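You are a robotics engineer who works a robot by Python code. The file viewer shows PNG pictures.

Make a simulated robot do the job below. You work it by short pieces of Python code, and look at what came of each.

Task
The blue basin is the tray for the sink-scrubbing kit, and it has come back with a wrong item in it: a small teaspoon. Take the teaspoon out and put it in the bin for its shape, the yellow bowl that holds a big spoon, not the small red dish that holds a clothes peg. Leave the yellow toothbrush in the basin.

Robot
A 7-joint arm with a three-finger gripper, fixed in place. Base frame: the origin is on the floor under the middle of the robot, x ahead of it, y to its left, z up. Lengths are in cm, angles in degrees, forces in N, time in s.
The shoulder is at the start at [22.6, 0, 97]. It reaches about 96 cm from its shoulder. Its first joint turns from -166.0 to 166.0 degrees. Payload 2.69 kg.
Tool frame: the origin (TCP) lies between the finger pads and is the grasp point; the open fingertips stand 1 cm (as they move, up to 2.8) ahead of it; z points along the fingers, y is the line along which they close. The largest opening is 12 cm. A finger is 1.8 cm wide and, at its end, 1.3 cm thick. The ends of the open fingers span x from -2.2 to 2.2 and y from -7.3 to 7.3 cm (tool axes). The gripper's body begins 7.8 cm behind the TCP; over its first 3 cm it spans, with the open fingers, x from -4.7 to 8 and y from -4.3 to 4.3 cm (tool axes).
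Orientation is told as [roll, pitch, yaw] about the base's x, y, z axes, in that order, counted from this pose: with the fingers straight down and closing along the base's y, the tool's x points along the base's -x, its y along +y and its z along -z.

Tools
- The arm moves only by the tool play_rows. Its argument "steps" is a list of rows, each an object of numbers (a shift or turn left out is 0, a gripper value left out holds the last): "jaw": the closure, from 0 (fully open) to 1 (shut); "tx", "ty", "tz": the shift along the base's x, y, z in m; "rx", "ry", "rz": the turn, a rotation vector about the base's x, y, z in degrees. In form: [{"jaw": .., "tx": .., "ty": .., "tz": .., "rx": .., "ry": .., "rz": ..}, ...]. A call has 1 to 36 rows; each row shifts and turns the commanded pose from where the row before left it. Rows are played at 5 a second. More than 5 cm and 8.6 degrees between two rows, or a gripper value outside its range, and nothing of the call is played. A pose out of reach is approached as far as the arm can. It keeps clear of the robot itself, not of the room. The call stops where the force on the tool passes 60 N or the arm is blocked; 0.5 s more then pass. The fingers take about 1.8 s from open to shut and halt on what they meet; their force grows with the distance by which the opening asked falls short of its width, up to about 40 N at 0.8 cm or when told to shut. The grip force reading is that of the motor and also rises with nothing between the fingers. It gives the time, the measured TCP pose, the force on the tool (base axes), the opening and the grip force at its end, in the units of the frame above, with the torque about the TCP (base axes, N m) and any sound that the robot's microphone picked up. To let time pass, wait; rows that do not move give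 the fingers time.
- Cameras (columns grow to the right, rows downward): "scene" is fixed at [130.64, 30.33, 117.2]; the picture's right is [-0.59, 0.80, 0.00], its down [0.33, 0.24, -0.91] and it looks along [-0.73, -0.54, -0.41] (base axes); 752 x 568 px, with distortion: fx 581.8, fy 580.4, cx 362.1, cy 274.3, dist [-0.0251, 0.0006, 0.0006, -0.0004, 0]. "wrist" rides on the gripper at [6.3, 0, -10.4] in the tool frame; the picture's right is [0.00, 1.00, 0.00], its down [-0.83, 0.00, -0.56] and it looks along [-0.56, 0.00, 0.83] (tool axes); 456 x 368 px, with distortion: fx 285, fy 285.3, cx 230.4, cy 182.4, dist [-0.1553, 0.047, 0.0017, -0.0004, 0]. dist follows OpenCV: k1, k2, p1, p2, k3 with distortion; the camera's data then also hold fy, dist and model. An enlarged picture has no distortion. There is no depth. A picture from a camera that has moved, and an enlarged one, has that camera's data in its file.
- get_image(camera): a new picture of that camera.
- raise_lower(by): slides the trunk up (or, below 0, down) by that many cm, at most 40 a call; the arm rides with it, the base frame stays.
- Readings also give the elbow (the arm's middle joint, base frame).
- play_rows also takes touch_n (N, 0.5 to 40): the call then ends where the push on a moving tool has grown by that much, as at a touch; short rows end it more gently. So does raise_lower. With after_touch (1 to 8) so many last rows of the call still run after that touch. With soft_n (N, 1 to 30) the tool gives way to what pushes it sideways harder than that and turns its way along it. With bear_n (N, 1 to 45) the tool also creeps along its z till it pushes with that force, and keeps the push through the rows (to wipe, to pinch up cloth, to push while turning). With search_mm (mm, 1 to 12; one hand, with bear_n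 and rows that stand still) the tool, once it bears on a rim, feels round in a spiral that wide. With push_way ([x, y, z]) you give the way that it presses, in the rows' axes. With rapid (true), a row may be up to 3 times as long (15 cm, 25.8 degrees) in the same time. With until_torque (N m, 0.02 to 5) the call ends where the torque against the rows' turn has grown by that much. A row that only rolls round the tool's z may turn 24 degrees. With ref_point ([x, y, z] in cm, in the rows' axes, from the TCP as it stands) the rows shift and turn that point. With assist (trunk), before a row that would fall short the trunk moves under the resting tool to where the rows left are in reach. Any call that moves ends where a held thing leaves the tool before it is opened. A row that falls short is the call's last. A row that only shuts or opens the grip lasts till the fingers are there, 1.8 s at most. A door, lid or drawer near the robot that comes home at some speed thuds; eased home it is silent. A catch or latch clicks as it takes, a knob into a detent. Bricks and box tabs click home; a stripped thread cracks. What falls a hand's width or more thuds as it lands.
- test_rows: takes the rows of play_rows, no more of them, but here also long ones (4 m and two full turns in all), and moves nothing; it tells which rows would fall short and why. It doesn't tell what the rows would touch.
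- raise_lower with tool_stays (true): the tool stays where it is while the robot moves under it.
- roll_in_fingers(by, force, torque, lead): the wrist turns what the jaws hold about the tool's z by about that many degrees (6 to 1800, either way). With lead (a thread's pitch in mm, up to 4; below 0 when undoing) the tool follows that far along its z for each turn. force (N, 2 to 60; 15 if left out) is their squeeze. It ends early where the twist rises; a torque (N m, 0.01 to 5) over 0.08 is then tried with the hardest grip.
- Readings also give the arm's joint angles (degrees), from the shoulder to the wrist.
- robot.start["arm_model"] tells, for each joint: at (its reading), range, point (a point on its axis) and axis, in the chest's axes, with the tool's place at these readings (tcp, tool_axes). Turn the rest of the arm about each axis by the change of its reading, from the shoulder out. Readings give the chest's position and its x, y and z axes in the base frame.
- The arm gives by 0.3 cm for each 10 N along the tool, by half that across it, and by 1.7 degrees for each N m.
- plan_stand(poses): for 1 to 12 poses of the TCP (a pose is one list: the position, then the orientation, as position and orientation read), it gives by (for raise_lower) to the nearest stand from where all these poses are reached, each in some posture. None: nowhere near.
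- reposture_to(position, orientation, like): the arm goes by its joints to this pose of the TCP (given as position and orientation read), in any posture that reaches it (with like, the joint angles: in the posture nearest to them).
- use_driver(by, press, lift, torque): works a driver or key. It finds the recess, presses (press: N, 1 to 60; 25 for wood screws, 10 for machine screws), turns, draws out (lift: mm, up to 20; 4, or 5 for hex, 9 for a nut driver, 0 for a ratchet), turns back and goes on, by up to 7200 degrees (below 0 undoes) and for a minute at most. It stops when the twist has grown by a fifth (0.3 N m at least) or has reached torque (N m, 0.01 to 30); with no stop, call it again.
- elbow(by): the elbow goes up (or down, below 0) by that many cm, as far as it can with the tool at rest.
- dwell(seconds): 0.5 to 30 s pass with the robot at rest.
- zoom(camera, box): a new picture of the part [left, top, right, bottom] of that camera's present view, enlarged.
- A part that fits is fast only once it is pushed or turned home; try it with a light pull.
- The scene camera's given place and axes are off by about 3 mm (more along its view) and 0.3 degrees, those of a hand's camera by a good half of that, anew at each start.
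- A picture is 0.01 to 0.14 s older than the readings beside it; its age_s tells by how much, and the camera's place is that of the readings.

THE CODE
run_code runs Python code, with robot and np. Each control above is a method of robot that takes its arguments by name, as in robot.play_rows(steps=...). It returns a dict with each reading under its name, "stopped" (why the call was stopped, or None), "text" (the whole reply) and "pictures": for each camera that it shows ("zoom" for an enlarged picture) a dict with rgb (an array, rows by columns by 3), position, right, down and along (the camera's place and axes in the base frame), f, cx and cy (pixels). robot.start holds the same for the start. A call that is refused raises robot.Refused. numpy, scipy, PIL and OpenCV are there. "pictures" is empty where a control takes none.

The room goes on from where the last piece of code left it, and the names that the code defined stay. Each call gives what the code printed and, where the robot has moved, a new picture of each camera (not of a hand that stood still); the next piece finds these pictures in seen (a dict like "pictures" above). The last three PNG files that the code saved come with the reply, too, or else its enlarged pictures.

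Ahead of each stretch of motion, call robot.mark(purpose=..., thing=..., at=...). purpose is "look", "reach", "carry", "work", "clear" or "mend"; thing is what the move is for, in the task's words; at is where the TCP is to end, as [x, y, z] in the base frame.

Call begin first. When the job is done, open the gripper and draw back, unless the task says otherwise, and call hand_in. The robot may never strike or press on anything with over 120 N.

Request:
begin()

```text
The code runs in /workdir/runs/start0.
clock: 0.0
position: [49.67, -2.82, 107.94]
orientation: [-0.1, 0.0, 0.1]
ft_force: [-0.1, 0.0, -0.1]
wrist_torque: [-0.02, 0.0, 0.02]
width: 11.99
grasp_force: 0.0
joint angles: [74.6, 114.4, -42.9, 116.5, 137.1, -114.4, 63.4]
elbow: [33.51, -29.97, 114.2]
trunk travel left (down, up): [-54.7, 6.6]
chest position: [12.61, 0.07, 96.89]
chest axes: [[1.0, -0.0002, 0.0], [0.0002, 1.0, 0.0], [0.0, 0.0, 1.0]]
at 0 s; pictures: scene, wrist
```

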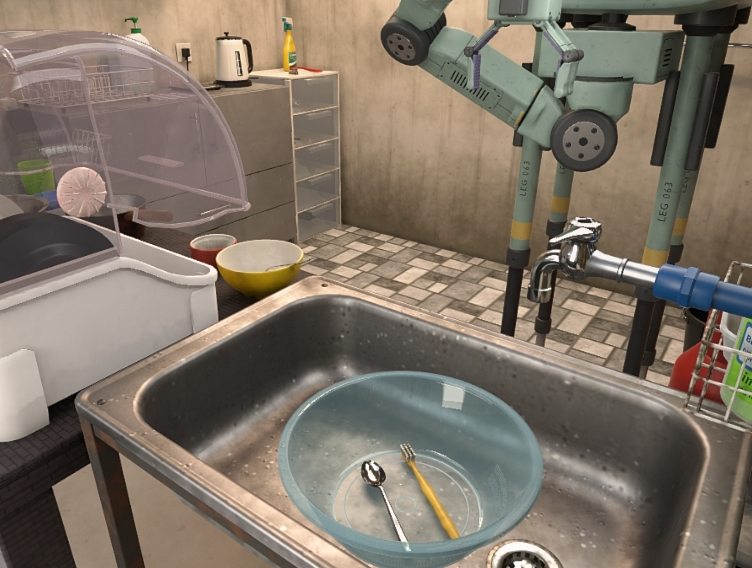

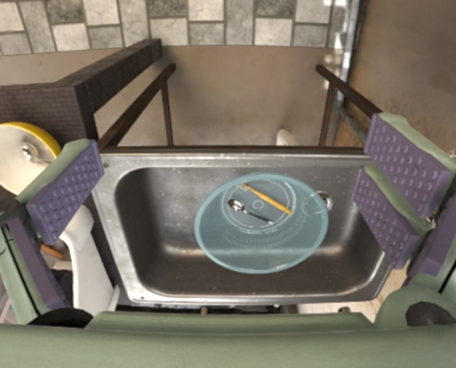

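```python
s=robot.start
print(s.keys())
for k,p in s['pictures'].items():
    print(k,{a:b for a,b in p.items() if a!='rgb'})
print(s['arm_model'])
from PIL import Image
z1=robot.zoom(camera='scene',box=[330,420,490,568])
z2=robot.zoom(camera='wrist',box=[200,160,320,260])
z3=robot.zoom(camera='scene',box=[170,200,330,320])
for z in (z1,z2,z3):
    p=z['pictures']['zoom'];print({a:b for a,b in p.items() if a!='rgb'},p['rgb'].shape)
```

```text
dict_keys(['stopped', 'text', 'clock', 'position', 'orientation', 'ft_force', 'wrist_torque', 'width', 'grasp_force', 'joint angles', 'elbow', 'trunk travel left (down, up)', 'chest position', 'chest axes', 'pictures', 'arm_model'])
scene {'position': array([130.64,  30.33, 117.2 ]), 'right': array([-0.5945,  0.8041,  0.    ]), 'down': array([ 0.3304,  0.2443, -0.9117]), 'along': array([-0.7331, -0.542 , -0.4109]), 'f': 581.8, 'cx': 362.1, 'cy': 274.3, 'fy': 580.4, 'dist': array([-0.0251,  0.0006,  0.0006, -0.0004,  0.    ]), 'model': 'radial', 'age_s': 0.086}
wrist {'position': array([ 43.38,  -2.65, 118.27]), 'right': array([-3.4e-03,  1.0e+00, -1.0e-04]), 'down': array([0.8315, 0.0029, 0.5556]), 'along': array([ 0.5556,  0.0018, -0.8315]), 'f': 285.0, 'cx': 230.4, 'cy': 182.4, 'fy': 285.3, 'dist': array([-0.1553,  0.047 ,  0.0017, -0.0004,  0.    ]), 'model': 'radial', 'age_s': 0.048}
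{'at': [74.6, 114.41, -42.91, 116.46, 137.07, -114.37, 63.39], 'range': [[-164.0, 164.0], [-66.0, 124.0], [-147.0, 147.0], [2.0, 147.0], [-164.0, 164.0], [-115.0, 115.0], [-172.0, 172.0]], 'point': [[10.0, 0.0, 10.0], [10.0, 0.0, 0.0], [12.61, -9.48, 4.46], [20.74, -29.94, 17.23], [27.11, -22.59, 24.34], [37.09, -2.66, 34.45], [37.1, -2.65, 27.45]], 'axis': [[0.0, 0.0, -1.0], [-0.9641, -0.2655, 0.0], [0.2418, -0.878, 0.4132], [-0.7808, 0.0768, 0.62], [0.408, 0.8143, 0.4129], [0.894, -0.4481, 0.0003], [0.0005, 0.0002, -1.0]], 'slides': [False, False, False, False, False, False, False], 'tcp': [37.1, -2.65, 10.91], 'tool_axes': [[-1.0, 0.0001, -0.0005], [0.0001, 1.0, 0.0002], [0.0005, 0.0002, -1.0]]}
{'position': array([130.64,  30.33, 117.2 ]), 'right': array([-0.5945,  0.8041,  0.    ]), 'down': array([ 0.3304,  0.2443, -0.9117]), 'along': array([-0.7331, -0.542 , -0.4109]), 'f': 2196.5, 'cx': 193.5, 'cy': -552.2, 'age_s': 0.086} (567, 752, 3)
{'position': array([ 43.38,  -2.65, 118.27]), 'right': array([-3.4e-03,  1.0e+00, -1.0e-04]), 'down': array([0.8315, 0.0029, 0.5556]), 'along': array([ 0.5556,  0.0018, -0.8315]), 'f': 1037.8, 'cx': 116.4, 'cy': 82.8, 'age_s': 0.048} (373, 456, 3)
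{'position': array([130.64,  30.33, 117.2 ]), 'right': array([-0.5945,  0.8041,  0.    ]), 'down': array([ 0.3304,  0.2443, -0.9117]), 'along': array([-0.7331, -0.542 , -0.4109]), 'f': 2724.8, 'cx': 902.2, 'cy': 351.1, 'age_s': 0.086} (567, 752, 3)
at 0 s; pictures: 002_zoom.png, 003_zoom.png, 004_zoom.png
```

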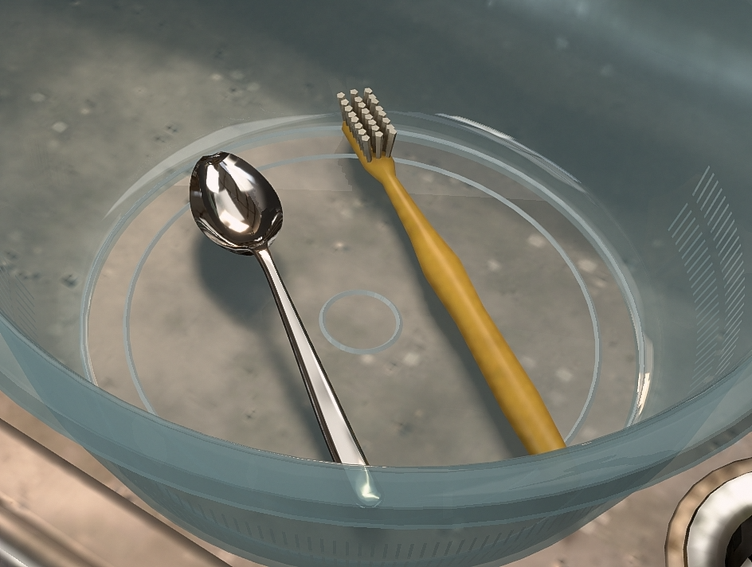

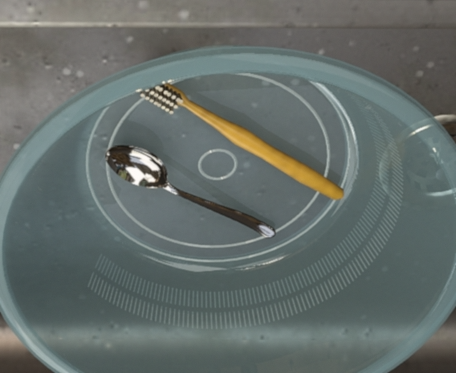

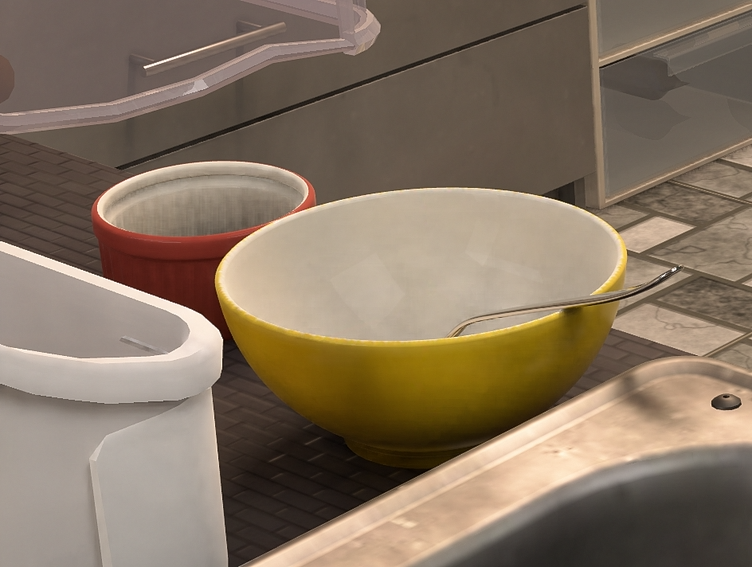

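```python
import cv2
def ray(p,u,v):
    if 'dist' in p and p['dist'] is not None:
        K=np.array([[p['f'],0,p['cx']],[0,p.get('fy',p['f']),p['cy']],[0,0,1]])
        x,y=cv2.undistortPointsIter(np.array([[[u,v]]],float),K,np.array(p['dist']),None,None,(3,100,1e-9))[0,0]
    else:
        x=(u-p['cx'])/p['f'];y=(v-p['cy'])/p['f']
    d=x*np.array(p['right'])+y*np.array(p['down'])+np.array(p['along'])
    return np.array(p['position'],float),d/np.linalg.norm(d)
def tri(*obs):
    A=np.zeros((3,3));b=np.zeros(3);R=[]
    for p,u,v in obs:
        o,d=ray(p,u,v);M=np.eye(3)-np.outer(d,d);A+=M;b+=M@o;R.append((o,M))
    X=np.linalg.solve(A,b)
    return X.round(2),[round(float(np.linalg.norm(M@(X-o))),2) for o,M in R]
def onz(p,u,v,z):
    o,d=ray(p,u,v);return (o+d*(z-o[2])/d[2]).round(2)
def proj(p,X):
    X=np.atleast_2d(np.array(X,float))-p['position']
    c=np.stack([X@p['right'],X@p['down'],X@p['along']],1)
    K=np.array([[p['f'],0,p['cx']],[0,p.get('fy',p['f']),p['cy']],[0,0,1]])
    d=np.array(p['dist']) if 'dist' in p else np.zeros(5)
    return cv2.projectPoints(c,np.zeros(3),np.zeros(3),K,d)[0][:,0]
S0=s['pictures']['scene'];W0=s['pictures']['wrist']
Z1,Z2,Z3=[z['pictures']['zoom'] for z in (z1,z2,z3)]
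for n,a,b in [('centre',(360,322),(217,164)),('spoon tip',(207,153),(107,152)),('neck',(262,251),(166,186)),('handle end',(373,505),(275,234)),('brush head',(367,110),(158,96))]:
    print(n,tri((Z1,*a),(Z2,*b)))
z4=robot.zoom(camera='wrist',box=[0,100,130,230])
z5=robot.zoom(camera='scene',box=[490,190,752,400])
z6=robot.zoom(camera='wrist',box=[170,140,400,320])
Z4,Z5,Z6=[z['pictures']['zoom'] for z in (z4,z5,z6)]
```

```text
centre (array([86.15,  4.06, 64.  ]), [0.12, 0.12])
spoon tip (array([84.16, -3.27, 65.37]), [0.17, 0.17])
neck (array([86.8 ,  0.69, 65.49]), [0.06, 0.06])
handle end (array([91.95,  8.28, 64.47]), [0.21, 0.21])
brush head (array([ 7.951e+01, -3.000e-02,  6.568e+01]), [0.06, 0.06])
at 0 s; pictures: 005_zoom.png, 006_zoom.png, 007_zoom.png
```

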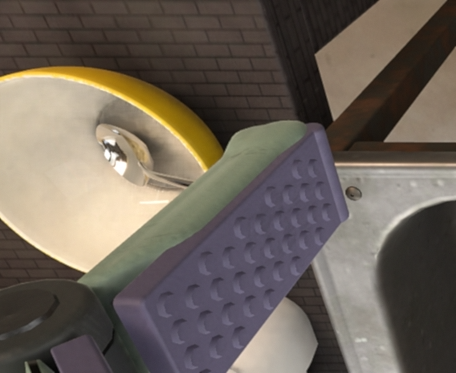

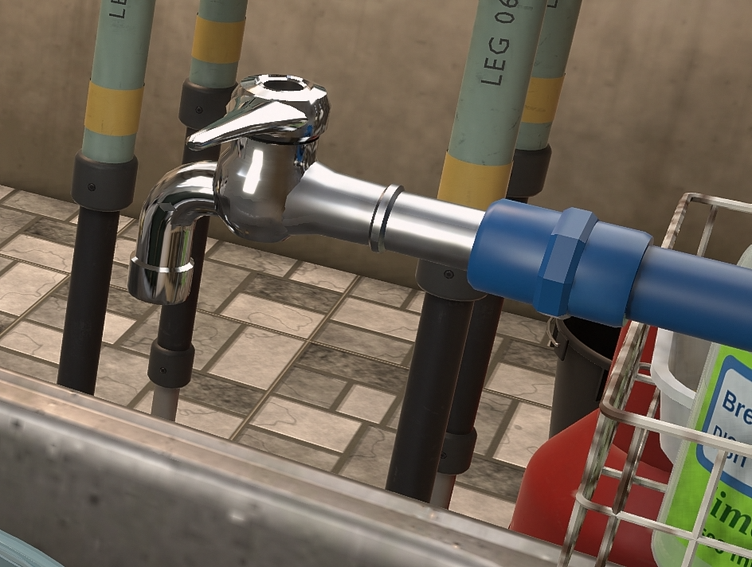

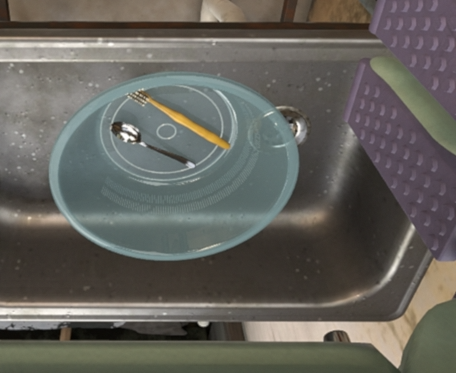

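```python
np.set_printoptions(suppress=True,precision=2)
print('spout',tri((Z5,158,298),(Z6,337,333)))
print('sink screw', tri((Z3,726,402),(Z4,353,192)))
print('sink screw2', tri((S0,101,402),(W0,141,298)))
from scipy.optimize import least_squares
def fitcirc(obs,x0):
    def res(x):
        r=[]
        for p,u,v in obs:
            o,d=ray(p,u,v);P=o+d*(x[2]-o[2])/d[2]
            r.append(np.hypot(P[0]-x[0],P[1]-x[1])-x[3])
        return r
    f=least_squares(res,x0);return f.x,f.fun
print('basin',fitcirc([(S0,279,455),(S0,400,371),(S0,543,470),(S0,320,392),(S0,500,405),(S0,300,508),(Z6,49,175),(Z6,175,72),(Z6,299,160),(Z6,170,261)],[86,4,75,15]))
print('bowl',fitcirc([(Z3,216,280),(Z3,440,187),(Z3,627,255),(Z3,380,345),(Z3,300,208),(Z3,550,200),(Z3,280,332),(Z4,30,71),(Z4,100,85),(Z4,170,130),(Z4,30,247),(Z4,80,272)],[60,-35,85,8]))
z7=robot.zoom(camera='scene',box=[0,20,330,330])
z8=robot.zoom(camera='wrist',box=[0,170,170,330])
z9=robot.zoom(camera='scene',box=[440,0,640,150])
Z7,Z8,Z9=[z['pictures']['zoom'] for z in (z7,z8,z9)]
```

```text
spout (array([83.74, 15.49, 93.64]), [0.14, 0.14])
sink screw (array([ 67.16, -23.84,  77.68]), [0.17, 0.17])
sink screw2 (array([105.27, -24.73,  77.52]), [0.04, 0.04])
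basin (array([86.24,  4.01, 73.  , 14.54]), array([-0.13,  0.33, -0.04,  0.1 , -0.63, -0.06, -0.25,  0.31,  0.2 ,
        0.17]))
bowl (array([ 66.01, -39.52,  78.73,   7.55]), array([-0.04,  0.17, -0.04,  0.09,  0.28, -0.15,  0.08, -0.18,  0.01,
        0.11, -0.22, -0.11]))
at 0 s; pictures: 008_zoom.png, 009_zoom.png, 010_zoom.png
```

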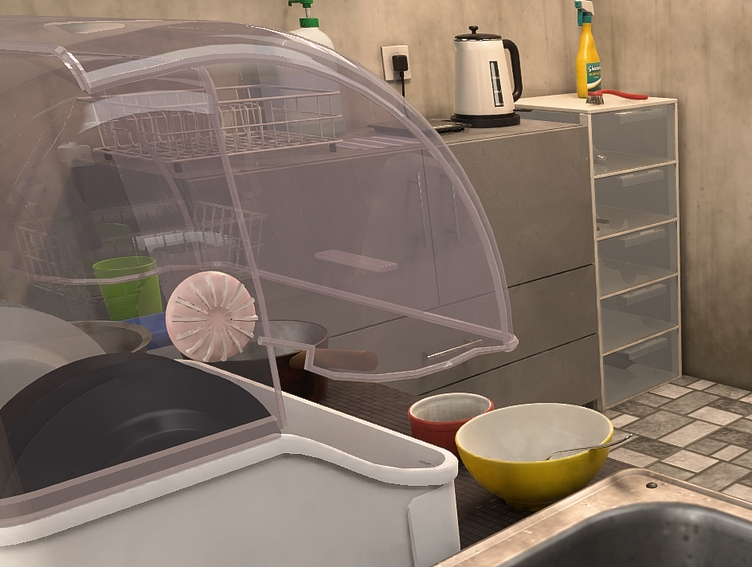

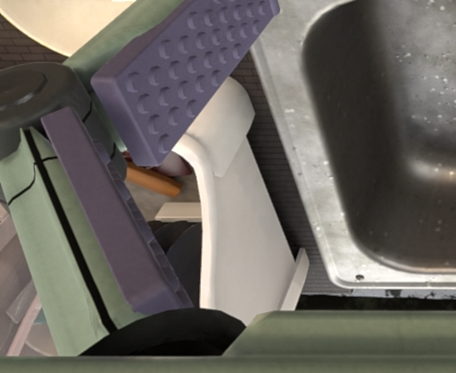

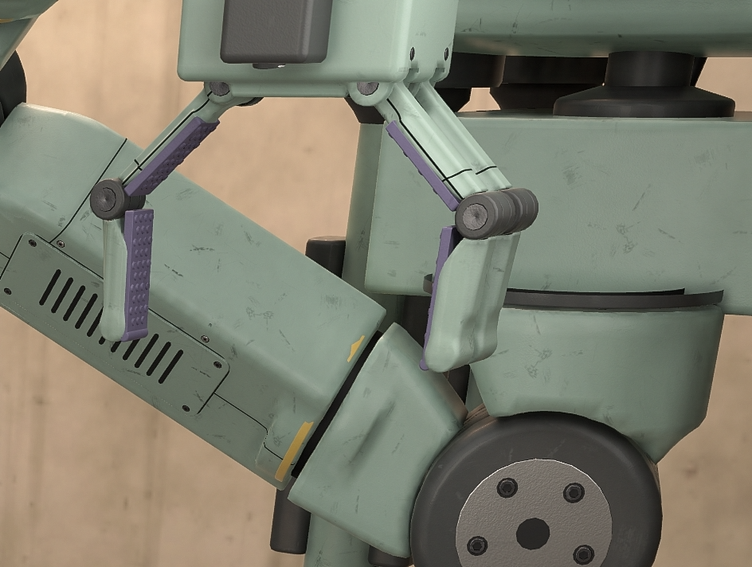

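```python
def onax(p,u,v,ax,val):
    o,d=ray(p,u,v);return (o+d*(val-o[ax])/d[ax]).round(2)
for y in (-30,-33,-36): print('lid tip',onax(Z7,517,343,1,y),'pivot',onax(Z7,211,316,1,y),'top',onax(Z7,300,45,1,y),'rack corner',onax(Z7,455,465,1,y))
print('tap',[onax(Z5,u,v,0,83.7) for u,v in [(130,280),(188,143),(280,80),(740,290)]])
print('brush',onz(Z2,342,195,64.7),onz(Z2,260,148,64.7),onz(Z1,440,265,64.7),onz(Z1,540,440,64.7))
from scipy.spatial.transform import Rotation as Rot
R0=np.diag([-1.,1,-1])
def Rof(o): return Rot.from_euler('xyz',o,degrees=True)
def rows_path(p0,o0,pts,o1,n,jaw0=None,jaw1=None,rotend=1.0,rotstart=0.0):
    # smooth Bezier path through control points, eased
    from math import comb
    P=np.array([p0]+list(pts),float);k=len(P)-1
    tt=np.linspace(0,1,400);C=sum(comb(k,i)*((1-tt)**(k-i)*tt**i)[:,None]*P[i] for i in range(k+1))
    L=np.r_[0,np.cumsum(np.linalg.norm(np.diff(C,axis=0),axis=1))]
    ease=lambda t:(lambda x:x*x*(3-2*x))(np.clip(t,0,1))
    t=np.linspace(0,1,n+1);e=ease(t)
    Q=np.stack([np.interp(e*L[-1],L,C[:,j]) for j in range(3)],1)
    rv=(Rof(o1)*Rof(o0).inv()).as_rotvec(degrees=True);er=ease((t-rotstart)/(rotend-rotstart))
    rows=[]
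    for i in range(n):
        d=(Q[i+1]-Q[i])/100;r=rv*(er[i+1]-er[i])
        row=dict(tx=float(d[0]),ty=float(d[1]),tz=float(d[2]),rx=float(r[0]),ry=float(r[1]),rz=float(r[2]))
        if jaw1 is not None: row['jaw']=float(jaw0+(jaw1-jaw0)*min(1,(i+1)/(0.75*n)))
        rows.append(row)
    return rows
rows=rows_path(s['position'],s['orientation'],[[75,0,103],[88.6,3.35,92],[88.6,3.35,75]],[0,0,56],22,0,0.66)
print(robot.test_rows(steps=rows+[dict(tz=-0.04),dict(tz=-0.045)])['text'])
print(robot.plan_stand(poses=[[88.6,3.35,66.5,0,0,56],[88.6,3.35,85,0,0,56],[64,-39,80,0,0,56],[64,-39,80,0,0,0]])['text'])
```

```text
lid tip [ 76.04 -30.    91.95] pivot [ 99.97 -30.    99.71] top [ 91.27 -30.   114.42] rack corner [ 83.41 -30.    83.99]
lid tip [ 73.32 -33.    90.69] pivot [ 98.44 -33.    98.84] top [ 89.31 -33.   114.28] rack corner [ 81.06 -33.    82.34]
lid tip [ 70.61 -36.    89.44] pivot [ 96.92 -36.    97.98] top [ 87.36 -36.   114.14] rack corner [ 78.71 -36.    80.69]
tap [array([83.7 , 14.3 , 93.95]), array([83.7 , 15.6 , 99.24]), array([ 83.7 ,  18.11, 101.88]), array([83.7 , 30.92, 98.51])]
brush [88.15 12.59 64.7 ] [84.22  6.79 64.7 ] [83.26  5.07 64.7 ] [87.4  10.88 64.7 ]
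every row is in reach
by: 0.0
at 0 s; pictures: scene, wrist
```

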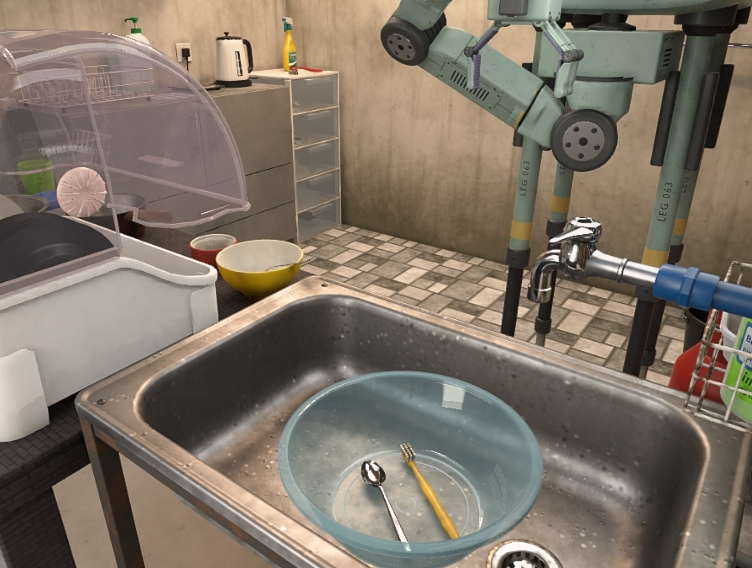

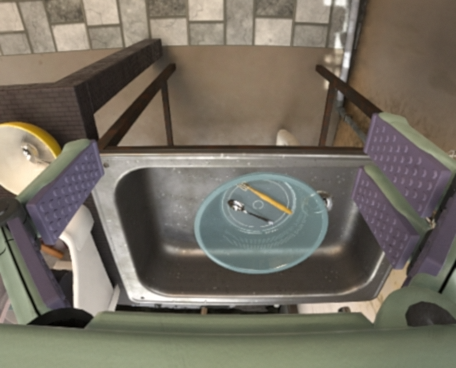

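```python
robot.mark(purpose='reach',thing='teaspoon',at=[88.6,3.35,67.0])
r=robot.play_rows(steps=rows);print(r['text'])
za=robot.zoom(camera='wrist',box=[130,40,330,260])['pictures']['zoom']
zb=robot.zoom(camera='scene',box=[290,330,510,568])['pictures']['zoom']
```

```text
clock: 5.1
position: [88.73, 3.46, 75.04]
orientation: [0.2, -0.2, 56.0]
ft_force: [0.9, -0.7, 0.7]
wrist_torque: [-0.02, 0.02, -0.02]
width: 4.13
grasp_force: 0.0
joint angles: [26.6, 90.7, -88.6, 59.0, 90.2, -91.5, -23.5]
elbow: [56.47, -12.73, 97.69]
joints allow a turn about the tool's z of: [190.0, -140.0]
trunk travel left (down, up): [-54.7, 6.6]
chest position: [12.61, 0.07, 96.94]
chest axes: [[1.0, 0.0, 0.0], [0.0, 1.0, 0.0], [0.0, 0.0, 1.0]]
at 5 s; pictures: scene, wrist, 015_zoom.png, 016_zoom.png
```

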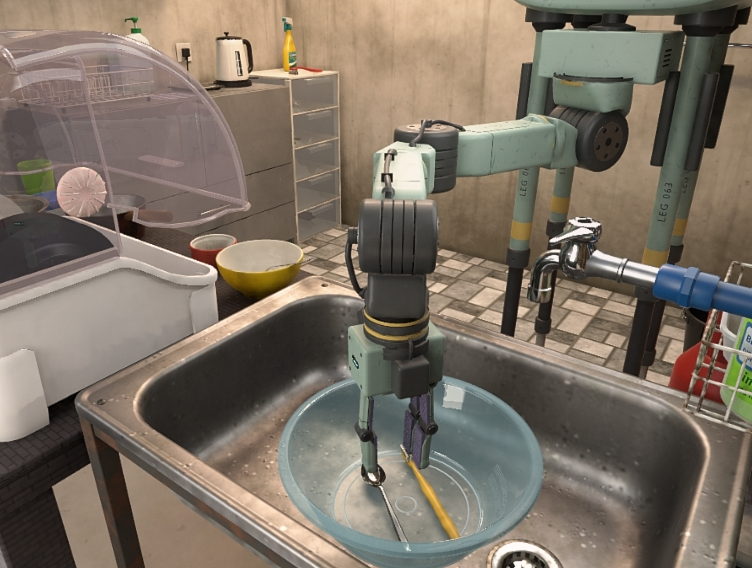

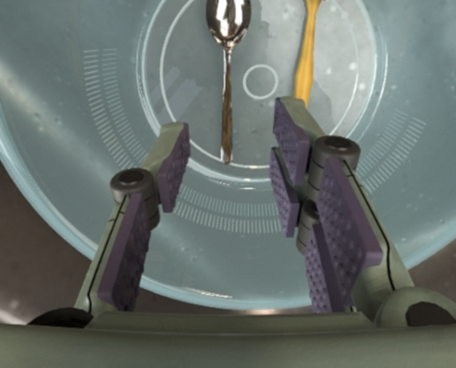

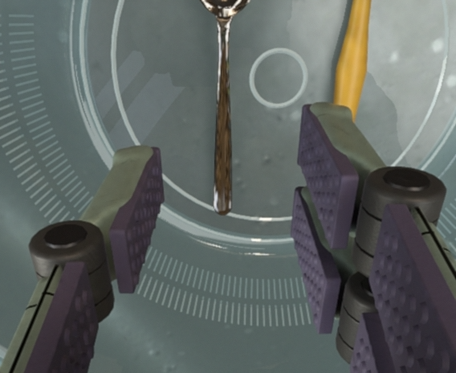

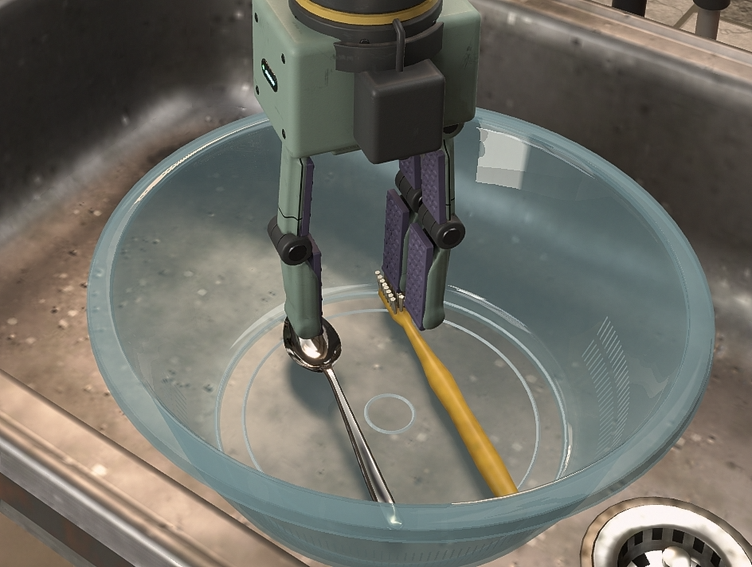

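```python
W1=seen['wrist'];S1=seen['scene']
print('centre',tri((Z1,360,322),(Z2,217,164),(za,279,78)),tri((Z2,217,164),(za,279,78)))
print('neck',tri((Z1,262,251),(Z2,166,186),(za,225,20)),tri((Z2,166,186),(za,225,20)))
print('end',tri((Z1,373,505),(Z2,275,234),(za,222,215)),tri((Z2,275,234),(za,222,215)))
print('tip single',tri((zb,322,336),(za,163,201)))
print('tip dbl',tri((zb,421,330),(za,296,236)))
def totool(X,r): return ((Rof(r['orientation']).as_matrix()@R0).T@(np.array(X)-r['position'])).round(2)
for n,X in [('neck',onz(za,225,20,65.4)),('mid',onz(za,224,100,65.0)),('end',onz(za,222,215,64.5)),('brush',onz(za,335,80,64.7))]: print(n,X,totool(X,r))
```

```text
centre (array([86.18,  3.98, 63.94]), [0.06, 0.19, 0.15]) (array([86.26,  4.05, 63.72]), [0.16, 0.16])
neck (array([86.78,  0.55, 65.43]), [0.04, 0.19, 0.22]) (array([86.81,  0.54, 65.4 ]), [0.21, 0.21])
end (array([92.06,  8.22, 64.44]), [0.15, 0.3, 0.21]) (array([92.55,  8.56, 63.61]), [0.09, 0.09])
tip single (array([90.91,  2.95, 72.08]), [0.06, 0.06])
tip dbl (array([87.97,  6.47, 72.18]), [0.01, 0.01])
neck [86.79  0.33 65.4 ] [ 3.71 -0.18  9.63]
mid [88.66  3.   65.  ] [ 0.46 -0.23 10.04]
end [92.2   8.04 64.5 ] [-5.7  -0.35 10.56]
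brush [84.19  5.06 64.7 ] [ 1.25  4.62 10.35]
at 5 s; pictures: none, as the robot has not moved
```

```python
rows=rows_path(r['position'],[0,0,56],[[88.72,3.2,68.2]],[0,0,56],5,0.66,0.73)
r=robot.play_rows(steps=rows)
d=(67.05-r['position'][2])/100
r=robot.play_rows(steps=[dict(tz=d/4)]*4,touch_n=3);print(r['text'])
za=robot.zoom(camera='wrist',box=[130,40,330,260])['pictures']['zoom']
zb=robot.zoom(camera='scene',box=[330,420,490,568])['pictures']['zoom']
```

```text
clock: 7.6
position: [88.58, 3.13, 67.33]
orientation: [0.3, -0.2, 55.9]
ft_force: [0.2, 0.2, 1.4]
wrist_torque: [-0.08, -0.03, 0.01]
width: 3.22
grasp_force: 0.2
joint angles: [26.3, 84.2, -91.3, 57.6, 86.1, -85.8, -24.3]
elbow: [56.5, -12.47, 93.5]
joints allow a turn about the tool's z of: [200.0, -140.0]
trunk travel left (down, up): [-54.7, 6.6]
chest position: [12.57, 0.01, 97.34]
chest axes: [[1.0, 0.0, 0.0002], [0.0, 1.0, 0.0], [-0.0002, 0.0, 1.0]]
at 8 s; pictures: scene, wrist, 020_zoom.png, 021_zoom.png
```

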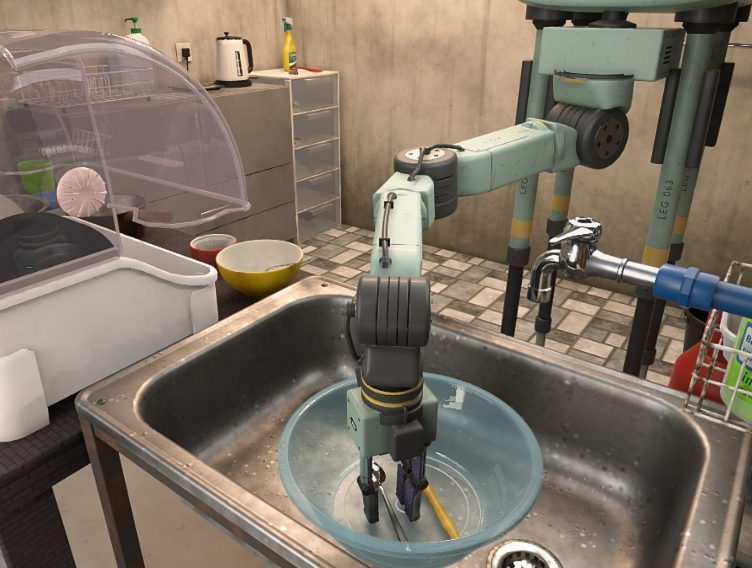

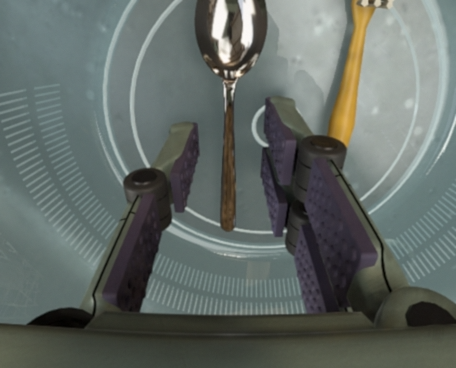

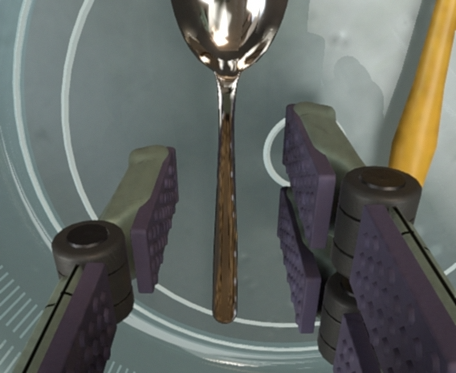

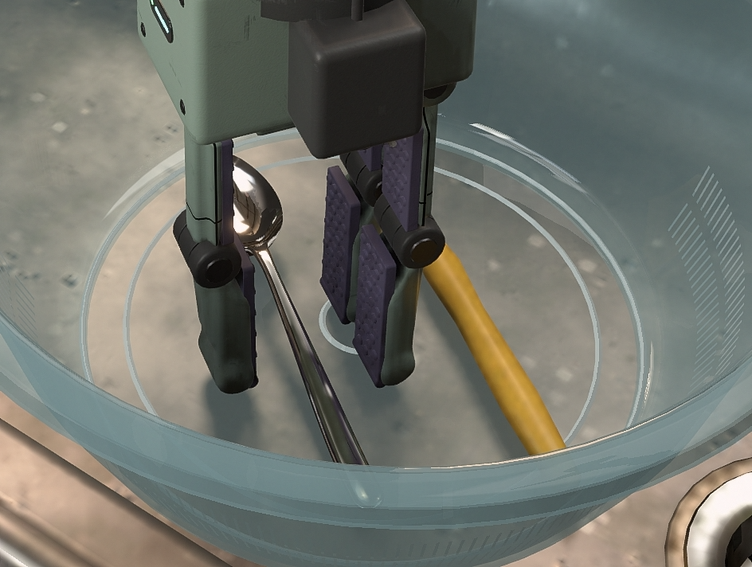

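```python
r=robot.play_rows(steps=[dict(tz=-0.003,jaw=0.78),dict(jaw=0.88),dict(jaw=1.0),dict(jaw=1.0)]);print(r['text'])
za=robot.zoom(camera='wrist',box=[130,40,330,260])['pictures']['zoom']
zb=robot.zoom(camera='scene',box=[330,420,490,568])['pictures']['zoom']
```

```text
clock: 9.1
position: [88.6, 3.13, 67.06]
orientation: [0.1, 0.0, 55.8]
ft_force: [0.8, -0.2, 4.8]
mean force: [0.16, -0.45, 5.24]
wrist_torque: [-0.03, 0.03, -0.03]
width: 0.7
grasp_force: 39.7
joint angles: [26.2, 84.1, -91.4, 57.7, 85.8, -85.6, -24.2]
elbow: [56.44, -12.73, 93.54]
joints allow a turn about the tool's z of: [200.0, -140.0]
trunk travel left (down, up): [-54.7, 6.6]
chest position: [12.56, 0.01, 97.34]
chest axes: [[1.0, 0.0, 0.0005], [0.0, 1.0, 0.0], [-0.0005, 0.0, 1.0]]
at 9 s; pictures: scene, wrist, 024_zoom.png, 025_zoom.png
```

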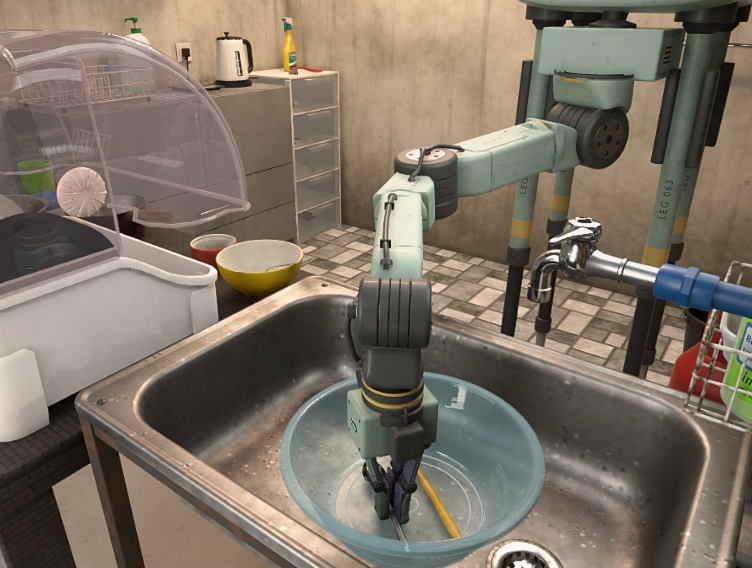

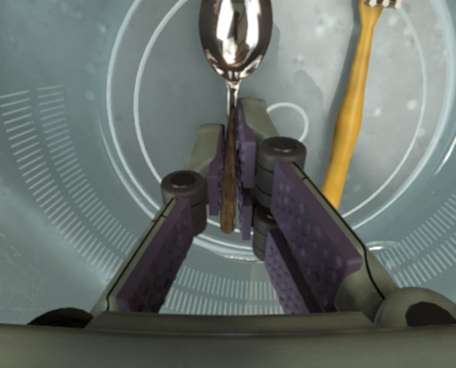

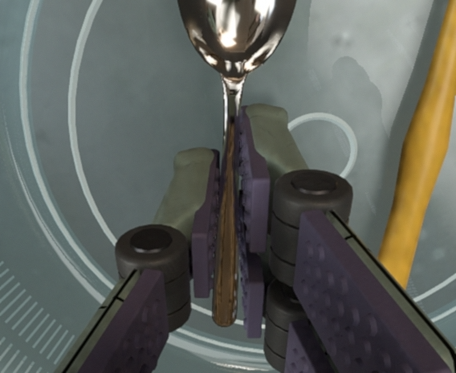

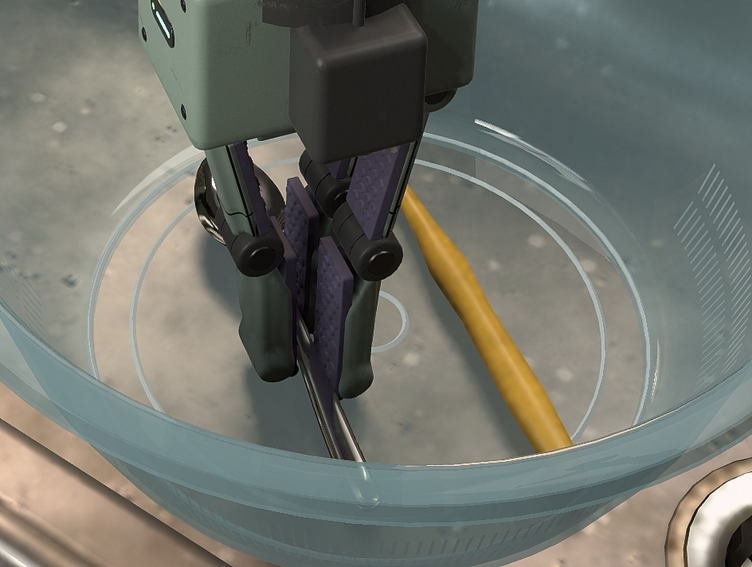

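```python
rg=r
rows=rows_path(r['position'],r['orientation'],[[88.6,3.1,90],[84,1,94],[61,-8,94],[60,-33,91]],[0,-10,0],26,rotstart=0.25)
t=robot.test_rows(steps=rows)['text'];print(t)
if 'every row' in t:
    robot.mark(purpose='carry',thing='teaspoon',at=[66,-40,79])
    r=robot.play_rows(steps=rows);print(r['text'])
    za=robot.zoom(camera='wrist',box=[20,0,290,220])['pictures']['zoom']
    zb=robot.zoom(camera='scene',box=[170,150,370,320])['pictures']['zoom']
```

```text
every row is in reach
clock: 14.6
position: [60.14, -32.84, 90.84]
orientation: [-0.2, -10.0, 0.1]
ft_force: [-0.4, -0.2, -0.2]
wrist_torque: [0.0, -0.02, 0.03]
width: 0.7
grasp_force: 39.7
joint angles: [97.0, 98.3, -71.0, 104.2, 101.2, -96.2, 10.0]
elbow: [21.72, -35.77, 103.04]
joints allow a turn about the tool's z of: [160.0, -180.0]
trunk travel left (down, up): [-54.7, 6.6]
chest position: [12.55, 0.12, 97.0]
chest axes: [[1.0, 0.0, 0.0], [0.0, 1.0, 0.0], [0.0, 0.0, 1.0]]
at 15 s; pictures: scene, wrist, 029_zoom.png, 030_zoom.png
```

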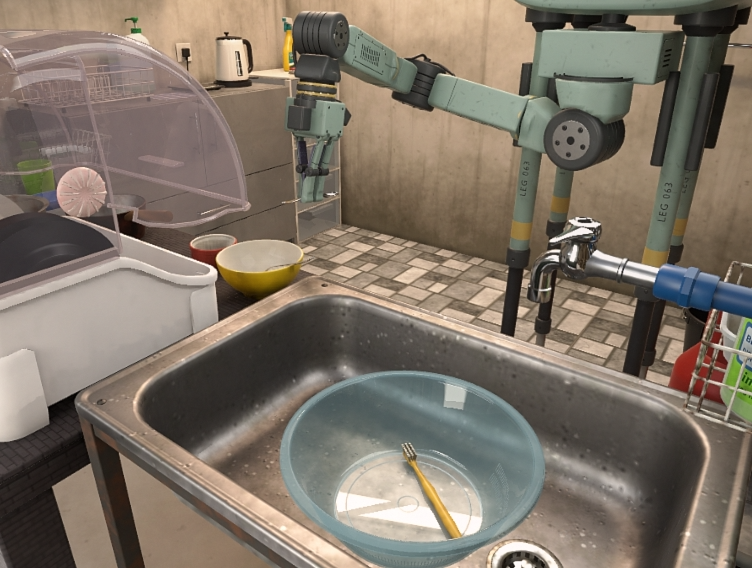

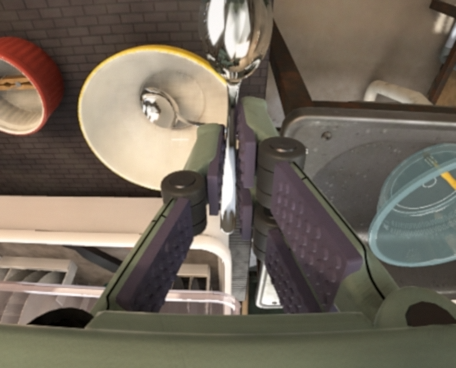

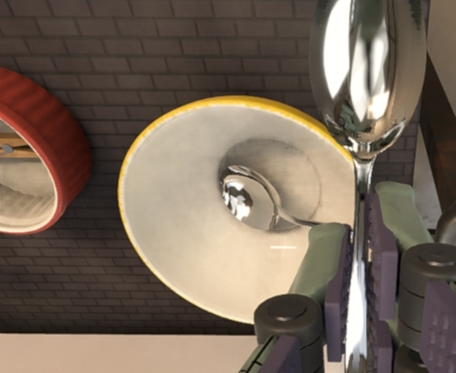

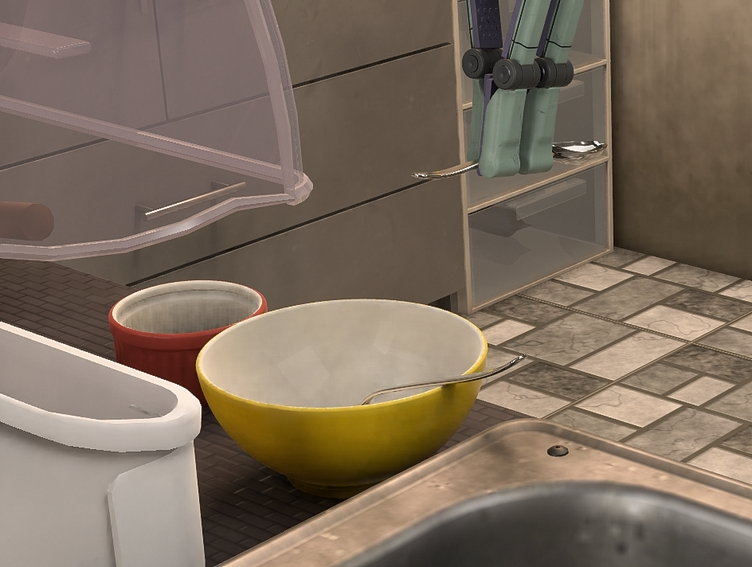

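```python
W2=seen['wrist'];S2=seen['scene'];za2,zb2=za,zb
obs=[(Z3,217,278),(Z3,440,187),(Z3,626,255),(Z3,380,345),(Z3,300,210),(Z3,550,200),(Z3,280,332),(za,120,190),(za,140,137),(za,180,110),(za,230,101),(za,290,114),(za,325,135),(za,140,255),(za,190,301),(za,240,321)]
print('rim',fitcirc(obs,[66,-39,79,7.5]))
print('lid tip',tri((zb,308,185),(W2,236,299)))
print('handle end',tri((zb,412,176),(W2,229,233)))
print('handle end tool',totool(tri((zb,412,176),(W2,229,233))[0],r))
for n,X in [('tip',[84.3,-3.35,65.37]),('neck',[86.78,.5,65.43]),('end',[92.06,8.2,64.44])]: print(n,totool(X,rg))
for z in (72,72.5,73,73.5):
    print(z,'floor',[onz(za,u,v,z) for u,v in [(219,175),(262,137),(321,190),(280,232)]])
print('foot',[onz(zb,335,498,z) for z in (71,71.5,72,72.5)])
print('big spoon head',tri((za,232,168),(Z4,102,125)),'neck',tri((za,279,213),(Z4,152,175)))
zc=robot.zoom(camera='wrist',box=[120,60,220,150])['pictures']['zoom']
zd=robot.zoom(camera='wrist',box=[100,220,300,330])['pictures']['zoom']
```

```text
rim (array([ 66.21, -39.16,  78.87,   7.46]), array([ 0.07,  0.27, -0.12,  0.11,  0.26, -0.11,  0.17, -0.12, -0.03,
       -0.02,  0.03,  0.03, -0.02, -0.17, -0.21, -0.15]))
lid tip (array([ 73.56, -32.61,  90.81]), [0.24, 0.24])
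handle end (array([ 66.54, -33.1 ,  89.5 ]), [0.12, 0.12])
handle end tool [-6.07 -0.26  2.43]
tip [ 7.78 -0.09  1.69]
neck [3.2  0.02 1.63]
end [-6.14 -0.02  2.62]
72 floor [array([ 65.74, -42.77,  72.  ]), array([ 63.09, -39.37,  72.  ]), array([ 66.83, -35.73,  72.  ]), array([ 70.37, -39.1 ,  72.  ])]
72.5 floor [array([ 65.49, -42.59,  72.5 ]), array([ 62.9 , -39.25,  72.5 ]), array([ 66.57, -35.68,  72.5 ]), array([ 70.04, -38.99,  72.5 ])]
73 floor [array([ 65.25, -42.41,  73.  ]), array([ 62.7 , -39.14,  73.  ]), array([ 66.3 , -35.63,  73.  ]), array([ 69.71, -38.88,  73.  ])]
73.5 floor [array([ 65.01, -42.24,  73.5 ]), array([ 62.5 , -39.02,  73.5 ]), array([ 66.04, -35.58,  73.5 ]), array([ 69.39, -38.77,  73.5 ])]
foot [array([ 67.85, -39.08,  71.  ]), array([ 68.53, -38.32,  71.5 ]), array([ 69.21, -37.57,  72.  ]), array([ 69.89, -36.82,  72.5 ])]
big spoon head (array([ 64.49, -41.3 ,  73.43]), [0.05, 0.05]) neck (array([ 67.38, -38.44,  74.57]), [0.17, 0.17])
at 15 s; pictures: 032_zoom.png, 033_zoom.png
```

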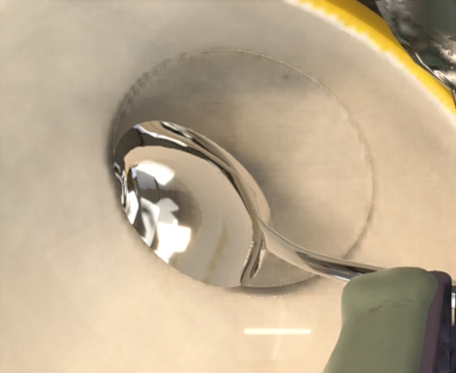

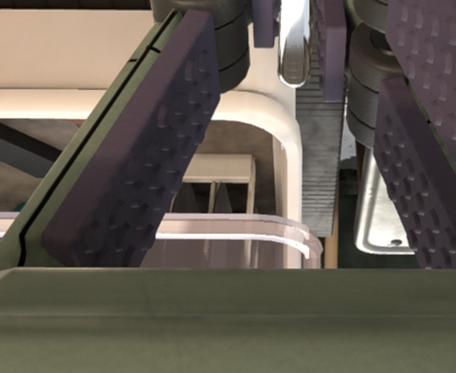

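```python
A=np.array([67.38,-38.44,74.57]);B=onz(zb2,447,381,79.0);print('rim contact',B)
n=np.cross(B-A,[0,0,1]);n/=np.linalg.norm(n)
def onpl(p,u,v):
    o,d=ray(p,u,v);return o+d*((A-o)@n)/(d@n)
big=[onpl(zb2,*q) for q in [(365,403),(375,393),(400,387),(480,376),(523,357)]]
print(np.array(big));print([onpl(zc,*q) for q in [(268,240),(300,258),(370,275)]])
def tobase(P,pos,o): return np.array(P,float)@(Rof(o).as_matrix()@R0).T+pos
goal=np.array([67.2,-41.0,79.4]);og=[0,-28,-18]
pts={'tip':[7.78,0,1.69],'headL':[5.6,-1.45,1.7],'headR':[5.6,1.45,1.7],'headbot':[5.6,0,2.9],'hcontact':[-5,0,2.6],'end':[-6.14,0,2.55],'f+near':[2.2,2.3,2.8],'f+far':[-2.2,2.3,2.8],'f-near':[.9,-2.3,2.8],'f-far':[-.9,-2.3,2.8],'bodyfar':[-4.7,4.3,-7.8],'cam':[8,0,-7.8]}
for k,v in pts.items():
    X=tobase(v,goal,og);print(k,X,round(np.hypot(X[0]-66.2,X[1]+39.15),2))
for nm,p in (('a',za2),('b',zb2)):
    im=np.ascontiguousarray(p['rgb'].copy())
    for k,v in pts.items():
        u=proj(p,tobase(v,goal,og))[0];cv2.circle(im,(int(u[0]),int(u[1])),3,(255,0,0) if k[0]!='f' else (0,0,255),-1)
    Image.fromarray(im).save(f'ov{nm}.png')
rows=rows_path(r['position'],r['orientation'],[[63,-40,89],[66.6,-41,84],goal],og,14,rotend=0.75)
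print(robot.test_rows(steps=rows)['text'])
pos=np.array(r['position']);Rr=Rof(r['orientation'])
for w in rows:
    pos=pos+100*np.array([w['tx'],w['ty'],w['tz']]);Rr=Rot.from_rotvec([w['rx'],w['ry'],w['rz']],degrees=True)*Rr
    o=Rr.as_euler('xyz',degrees=True);print(pos,tobase(pts['bodyfar'],pos,o),tobase(pts['end'],pos,o),tobase(pts['tip'],pos,o))
```

```text
rim contact [ 66.18 -32.01  79.  ]
[[ 67.12 -37.03  76.81]
 [ 66.99 -36.37  77.5 ]
 [ 66.71 -34.82  78.13]
 [ 65.82 -30.08  79.64]
 [ 65.36 -27.6   81.12]]
[array([ 67.38, -38.46,  74.03]), array([ 67.19, -37.45,  75.24]), array([ 66.83, -35.52,  76.6 ])]
tip [ 61.42 -39.12  74.26] 4.78
headL [ 62.81 -41.1   75.27] 3.91
headR [ 63.7  -38.34  75.27] 2.62
headbot [ 63.79 -39.89  74.21] 2.52
hcontact [ 72.56 -42.74  79.45] 7.3
end [ 73.49 -43.05  80.03] 8.27
f+near [ 67.31 -38.62  75.89] 1.23
f+far [ 71.01 -39.82  77.96] 4.85
f-near [ 66.98 -43.35  76.51] 4.27
f-far [ 68.5  -43.84  77.35] 5.22
bodyfar [ 68.99 -37.06  88.49] 3.49
cam [ 57.   -37.69  82.53] 9.32
every row is in reach
[ 60.23 -33.06  90.78] [ 63.47 -28.75  99.28] [ 66.73 -33.11  89.39] [ 52.89 -33.03  87.71]
[ 60.49 -33.68  90.6 ] [ 63.64 -29.41  99.16] [ 67.02 -33.88  89.35] [ 53.22 -33.5   87.37]
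[ 60.92 -34.61  90.28] [ 63.92 -30.39  98.91] [ 67.47 -35.02  89.24] [ 53.76 -34.21  86.81]
[ 61.51 -35.74  89.77] [ 64.33 -31.59  98.5 ] [ 68.07 -36.42  89.  ] [ 54.51 -35.08  86.02]
[ 62.24 -36.95  89.05] [ 64.87 -32.86  97.88] [ 68.8  -37.92  88.57] [ 55.45 -36.02  85.  ]
[ 63.1  -38.12  88.09] [ 65.51 -34.09  97.  ] [ 69.62 -39.38  87.9 ] [ 56.54 -36.92  83.74]
[ 64.01 -39.14  86.9 ] [ 66.22 -35.15  95.88] [ 70.48 -40.67  86.99] [ 57.7  -37.69  82.26]
[ 64.91 -39.92  85.53] [ 66.93 -35.96  94.56] [ 71.31 -41.69  85.87] [ 58.83 -38.28  80.66]
[ 65.7  -40.45  84.08] [ 67.58 -36.51  93.15] [ 72.04 -42.39  84.59] [ 59.8  -38.66  79.04]
[ 66.33 -40.77  82.65] [ 68.14 -36.83  91.74] [ 72.63 -42.8   83.27] [ 60.54 -38.9   77.52]
[ 66.78 -40.93  81.37] [ 68.57 -36.99  90.46] [ 73.07 -42.97  82.  ] [ 61.   -39.05  76.22]
[ 67.04 -40.98  80.33] [ 68.83 -37.05  89.42] [ 73.33 -43.03  80.96] [ 61.26 -39.11  75.19]
[ 67.17 -41.    79.65] [ 68.96 -37.06  88.74] [ 73.46 -43.04  80.28] [ 61.39 -39.12  74.5 ]
[ 67.2 -41.   79.4] [ 68.99 -37.06  88.49] [ 73.49 -43.05  80.03] [ 61.42 -39.12  74.26]
at 15 s; pictures: scene, wrist, ova.png, ovb.png
```

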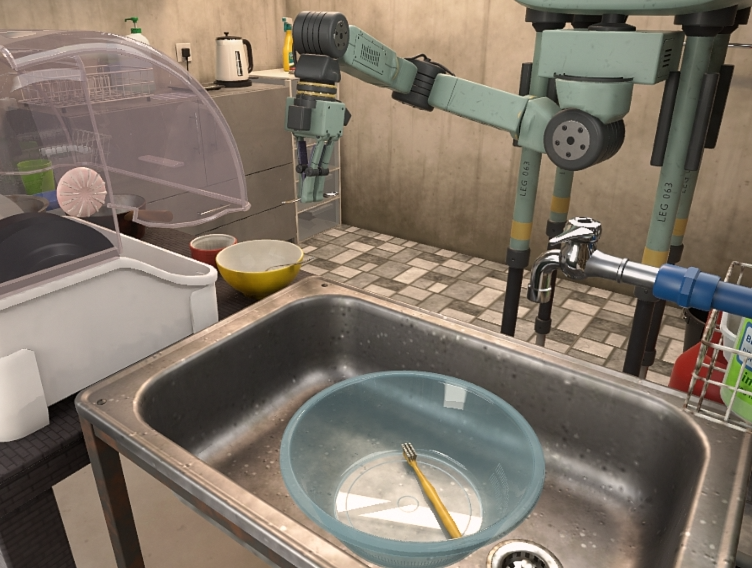

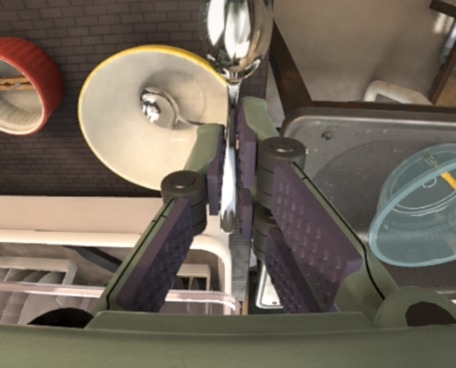

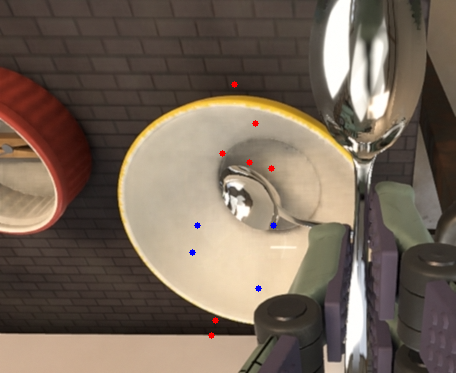

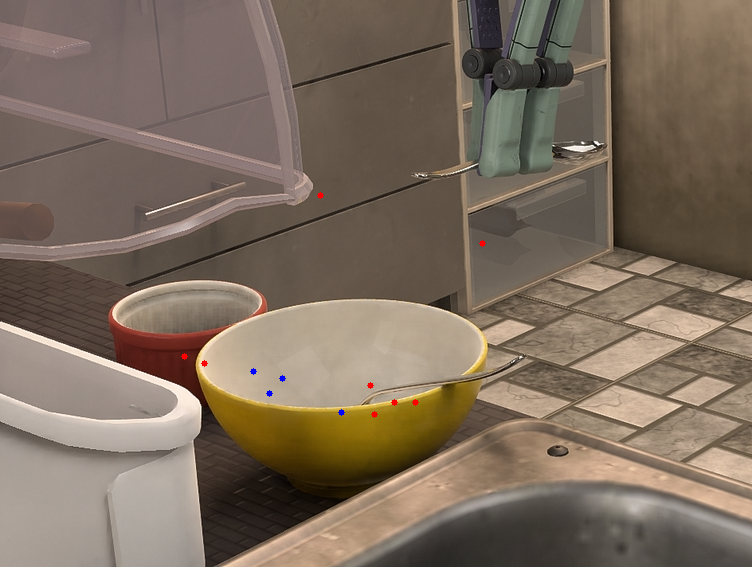

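```python
robot.mark(purpose='carry',thing='teaspoon',at=[67.2,-41.0,79.0])
r=robot.play_rows(steps=rows);print(r['text'])
za=robot.zoom(camera='wrist',box=[90,0,390,260])['pictures']['zoom']
zb=robot.zoom(camera='scene',box=[195,205,320,305])['pictures']['zoom']
```

```text
clock: 17.6
position: [67.06, -41.09, 79.65]
orientation: [0.0, -28.1, -17.6]
ft_force: [1.7, -0.6, 3.4]
wrist_torque: [0.05, 0.11, -0.02]
width: 0.7
grasp_force: 39.2
joint angles: [98.2, 85.4, -81.1, 101.8, 77.3, -73.3, 21.3]
elbow: [20.77, -36.19, 94.49]
joints allow a turn about the tool's z of: [180.0, -190.0]
trunk travel left (down, up): [-54.7, 6.6]
chest position: [12.52, 0.09, 96.87]
chest axes: [[1.0, 0.0, 0.0002], [0.0, 1.0, -0.0002], [-0.0002, 0.0002, 1.0]]
at 18 s; pictures: scene, wrist, 037_zoom.png, 038_zoom.png
```

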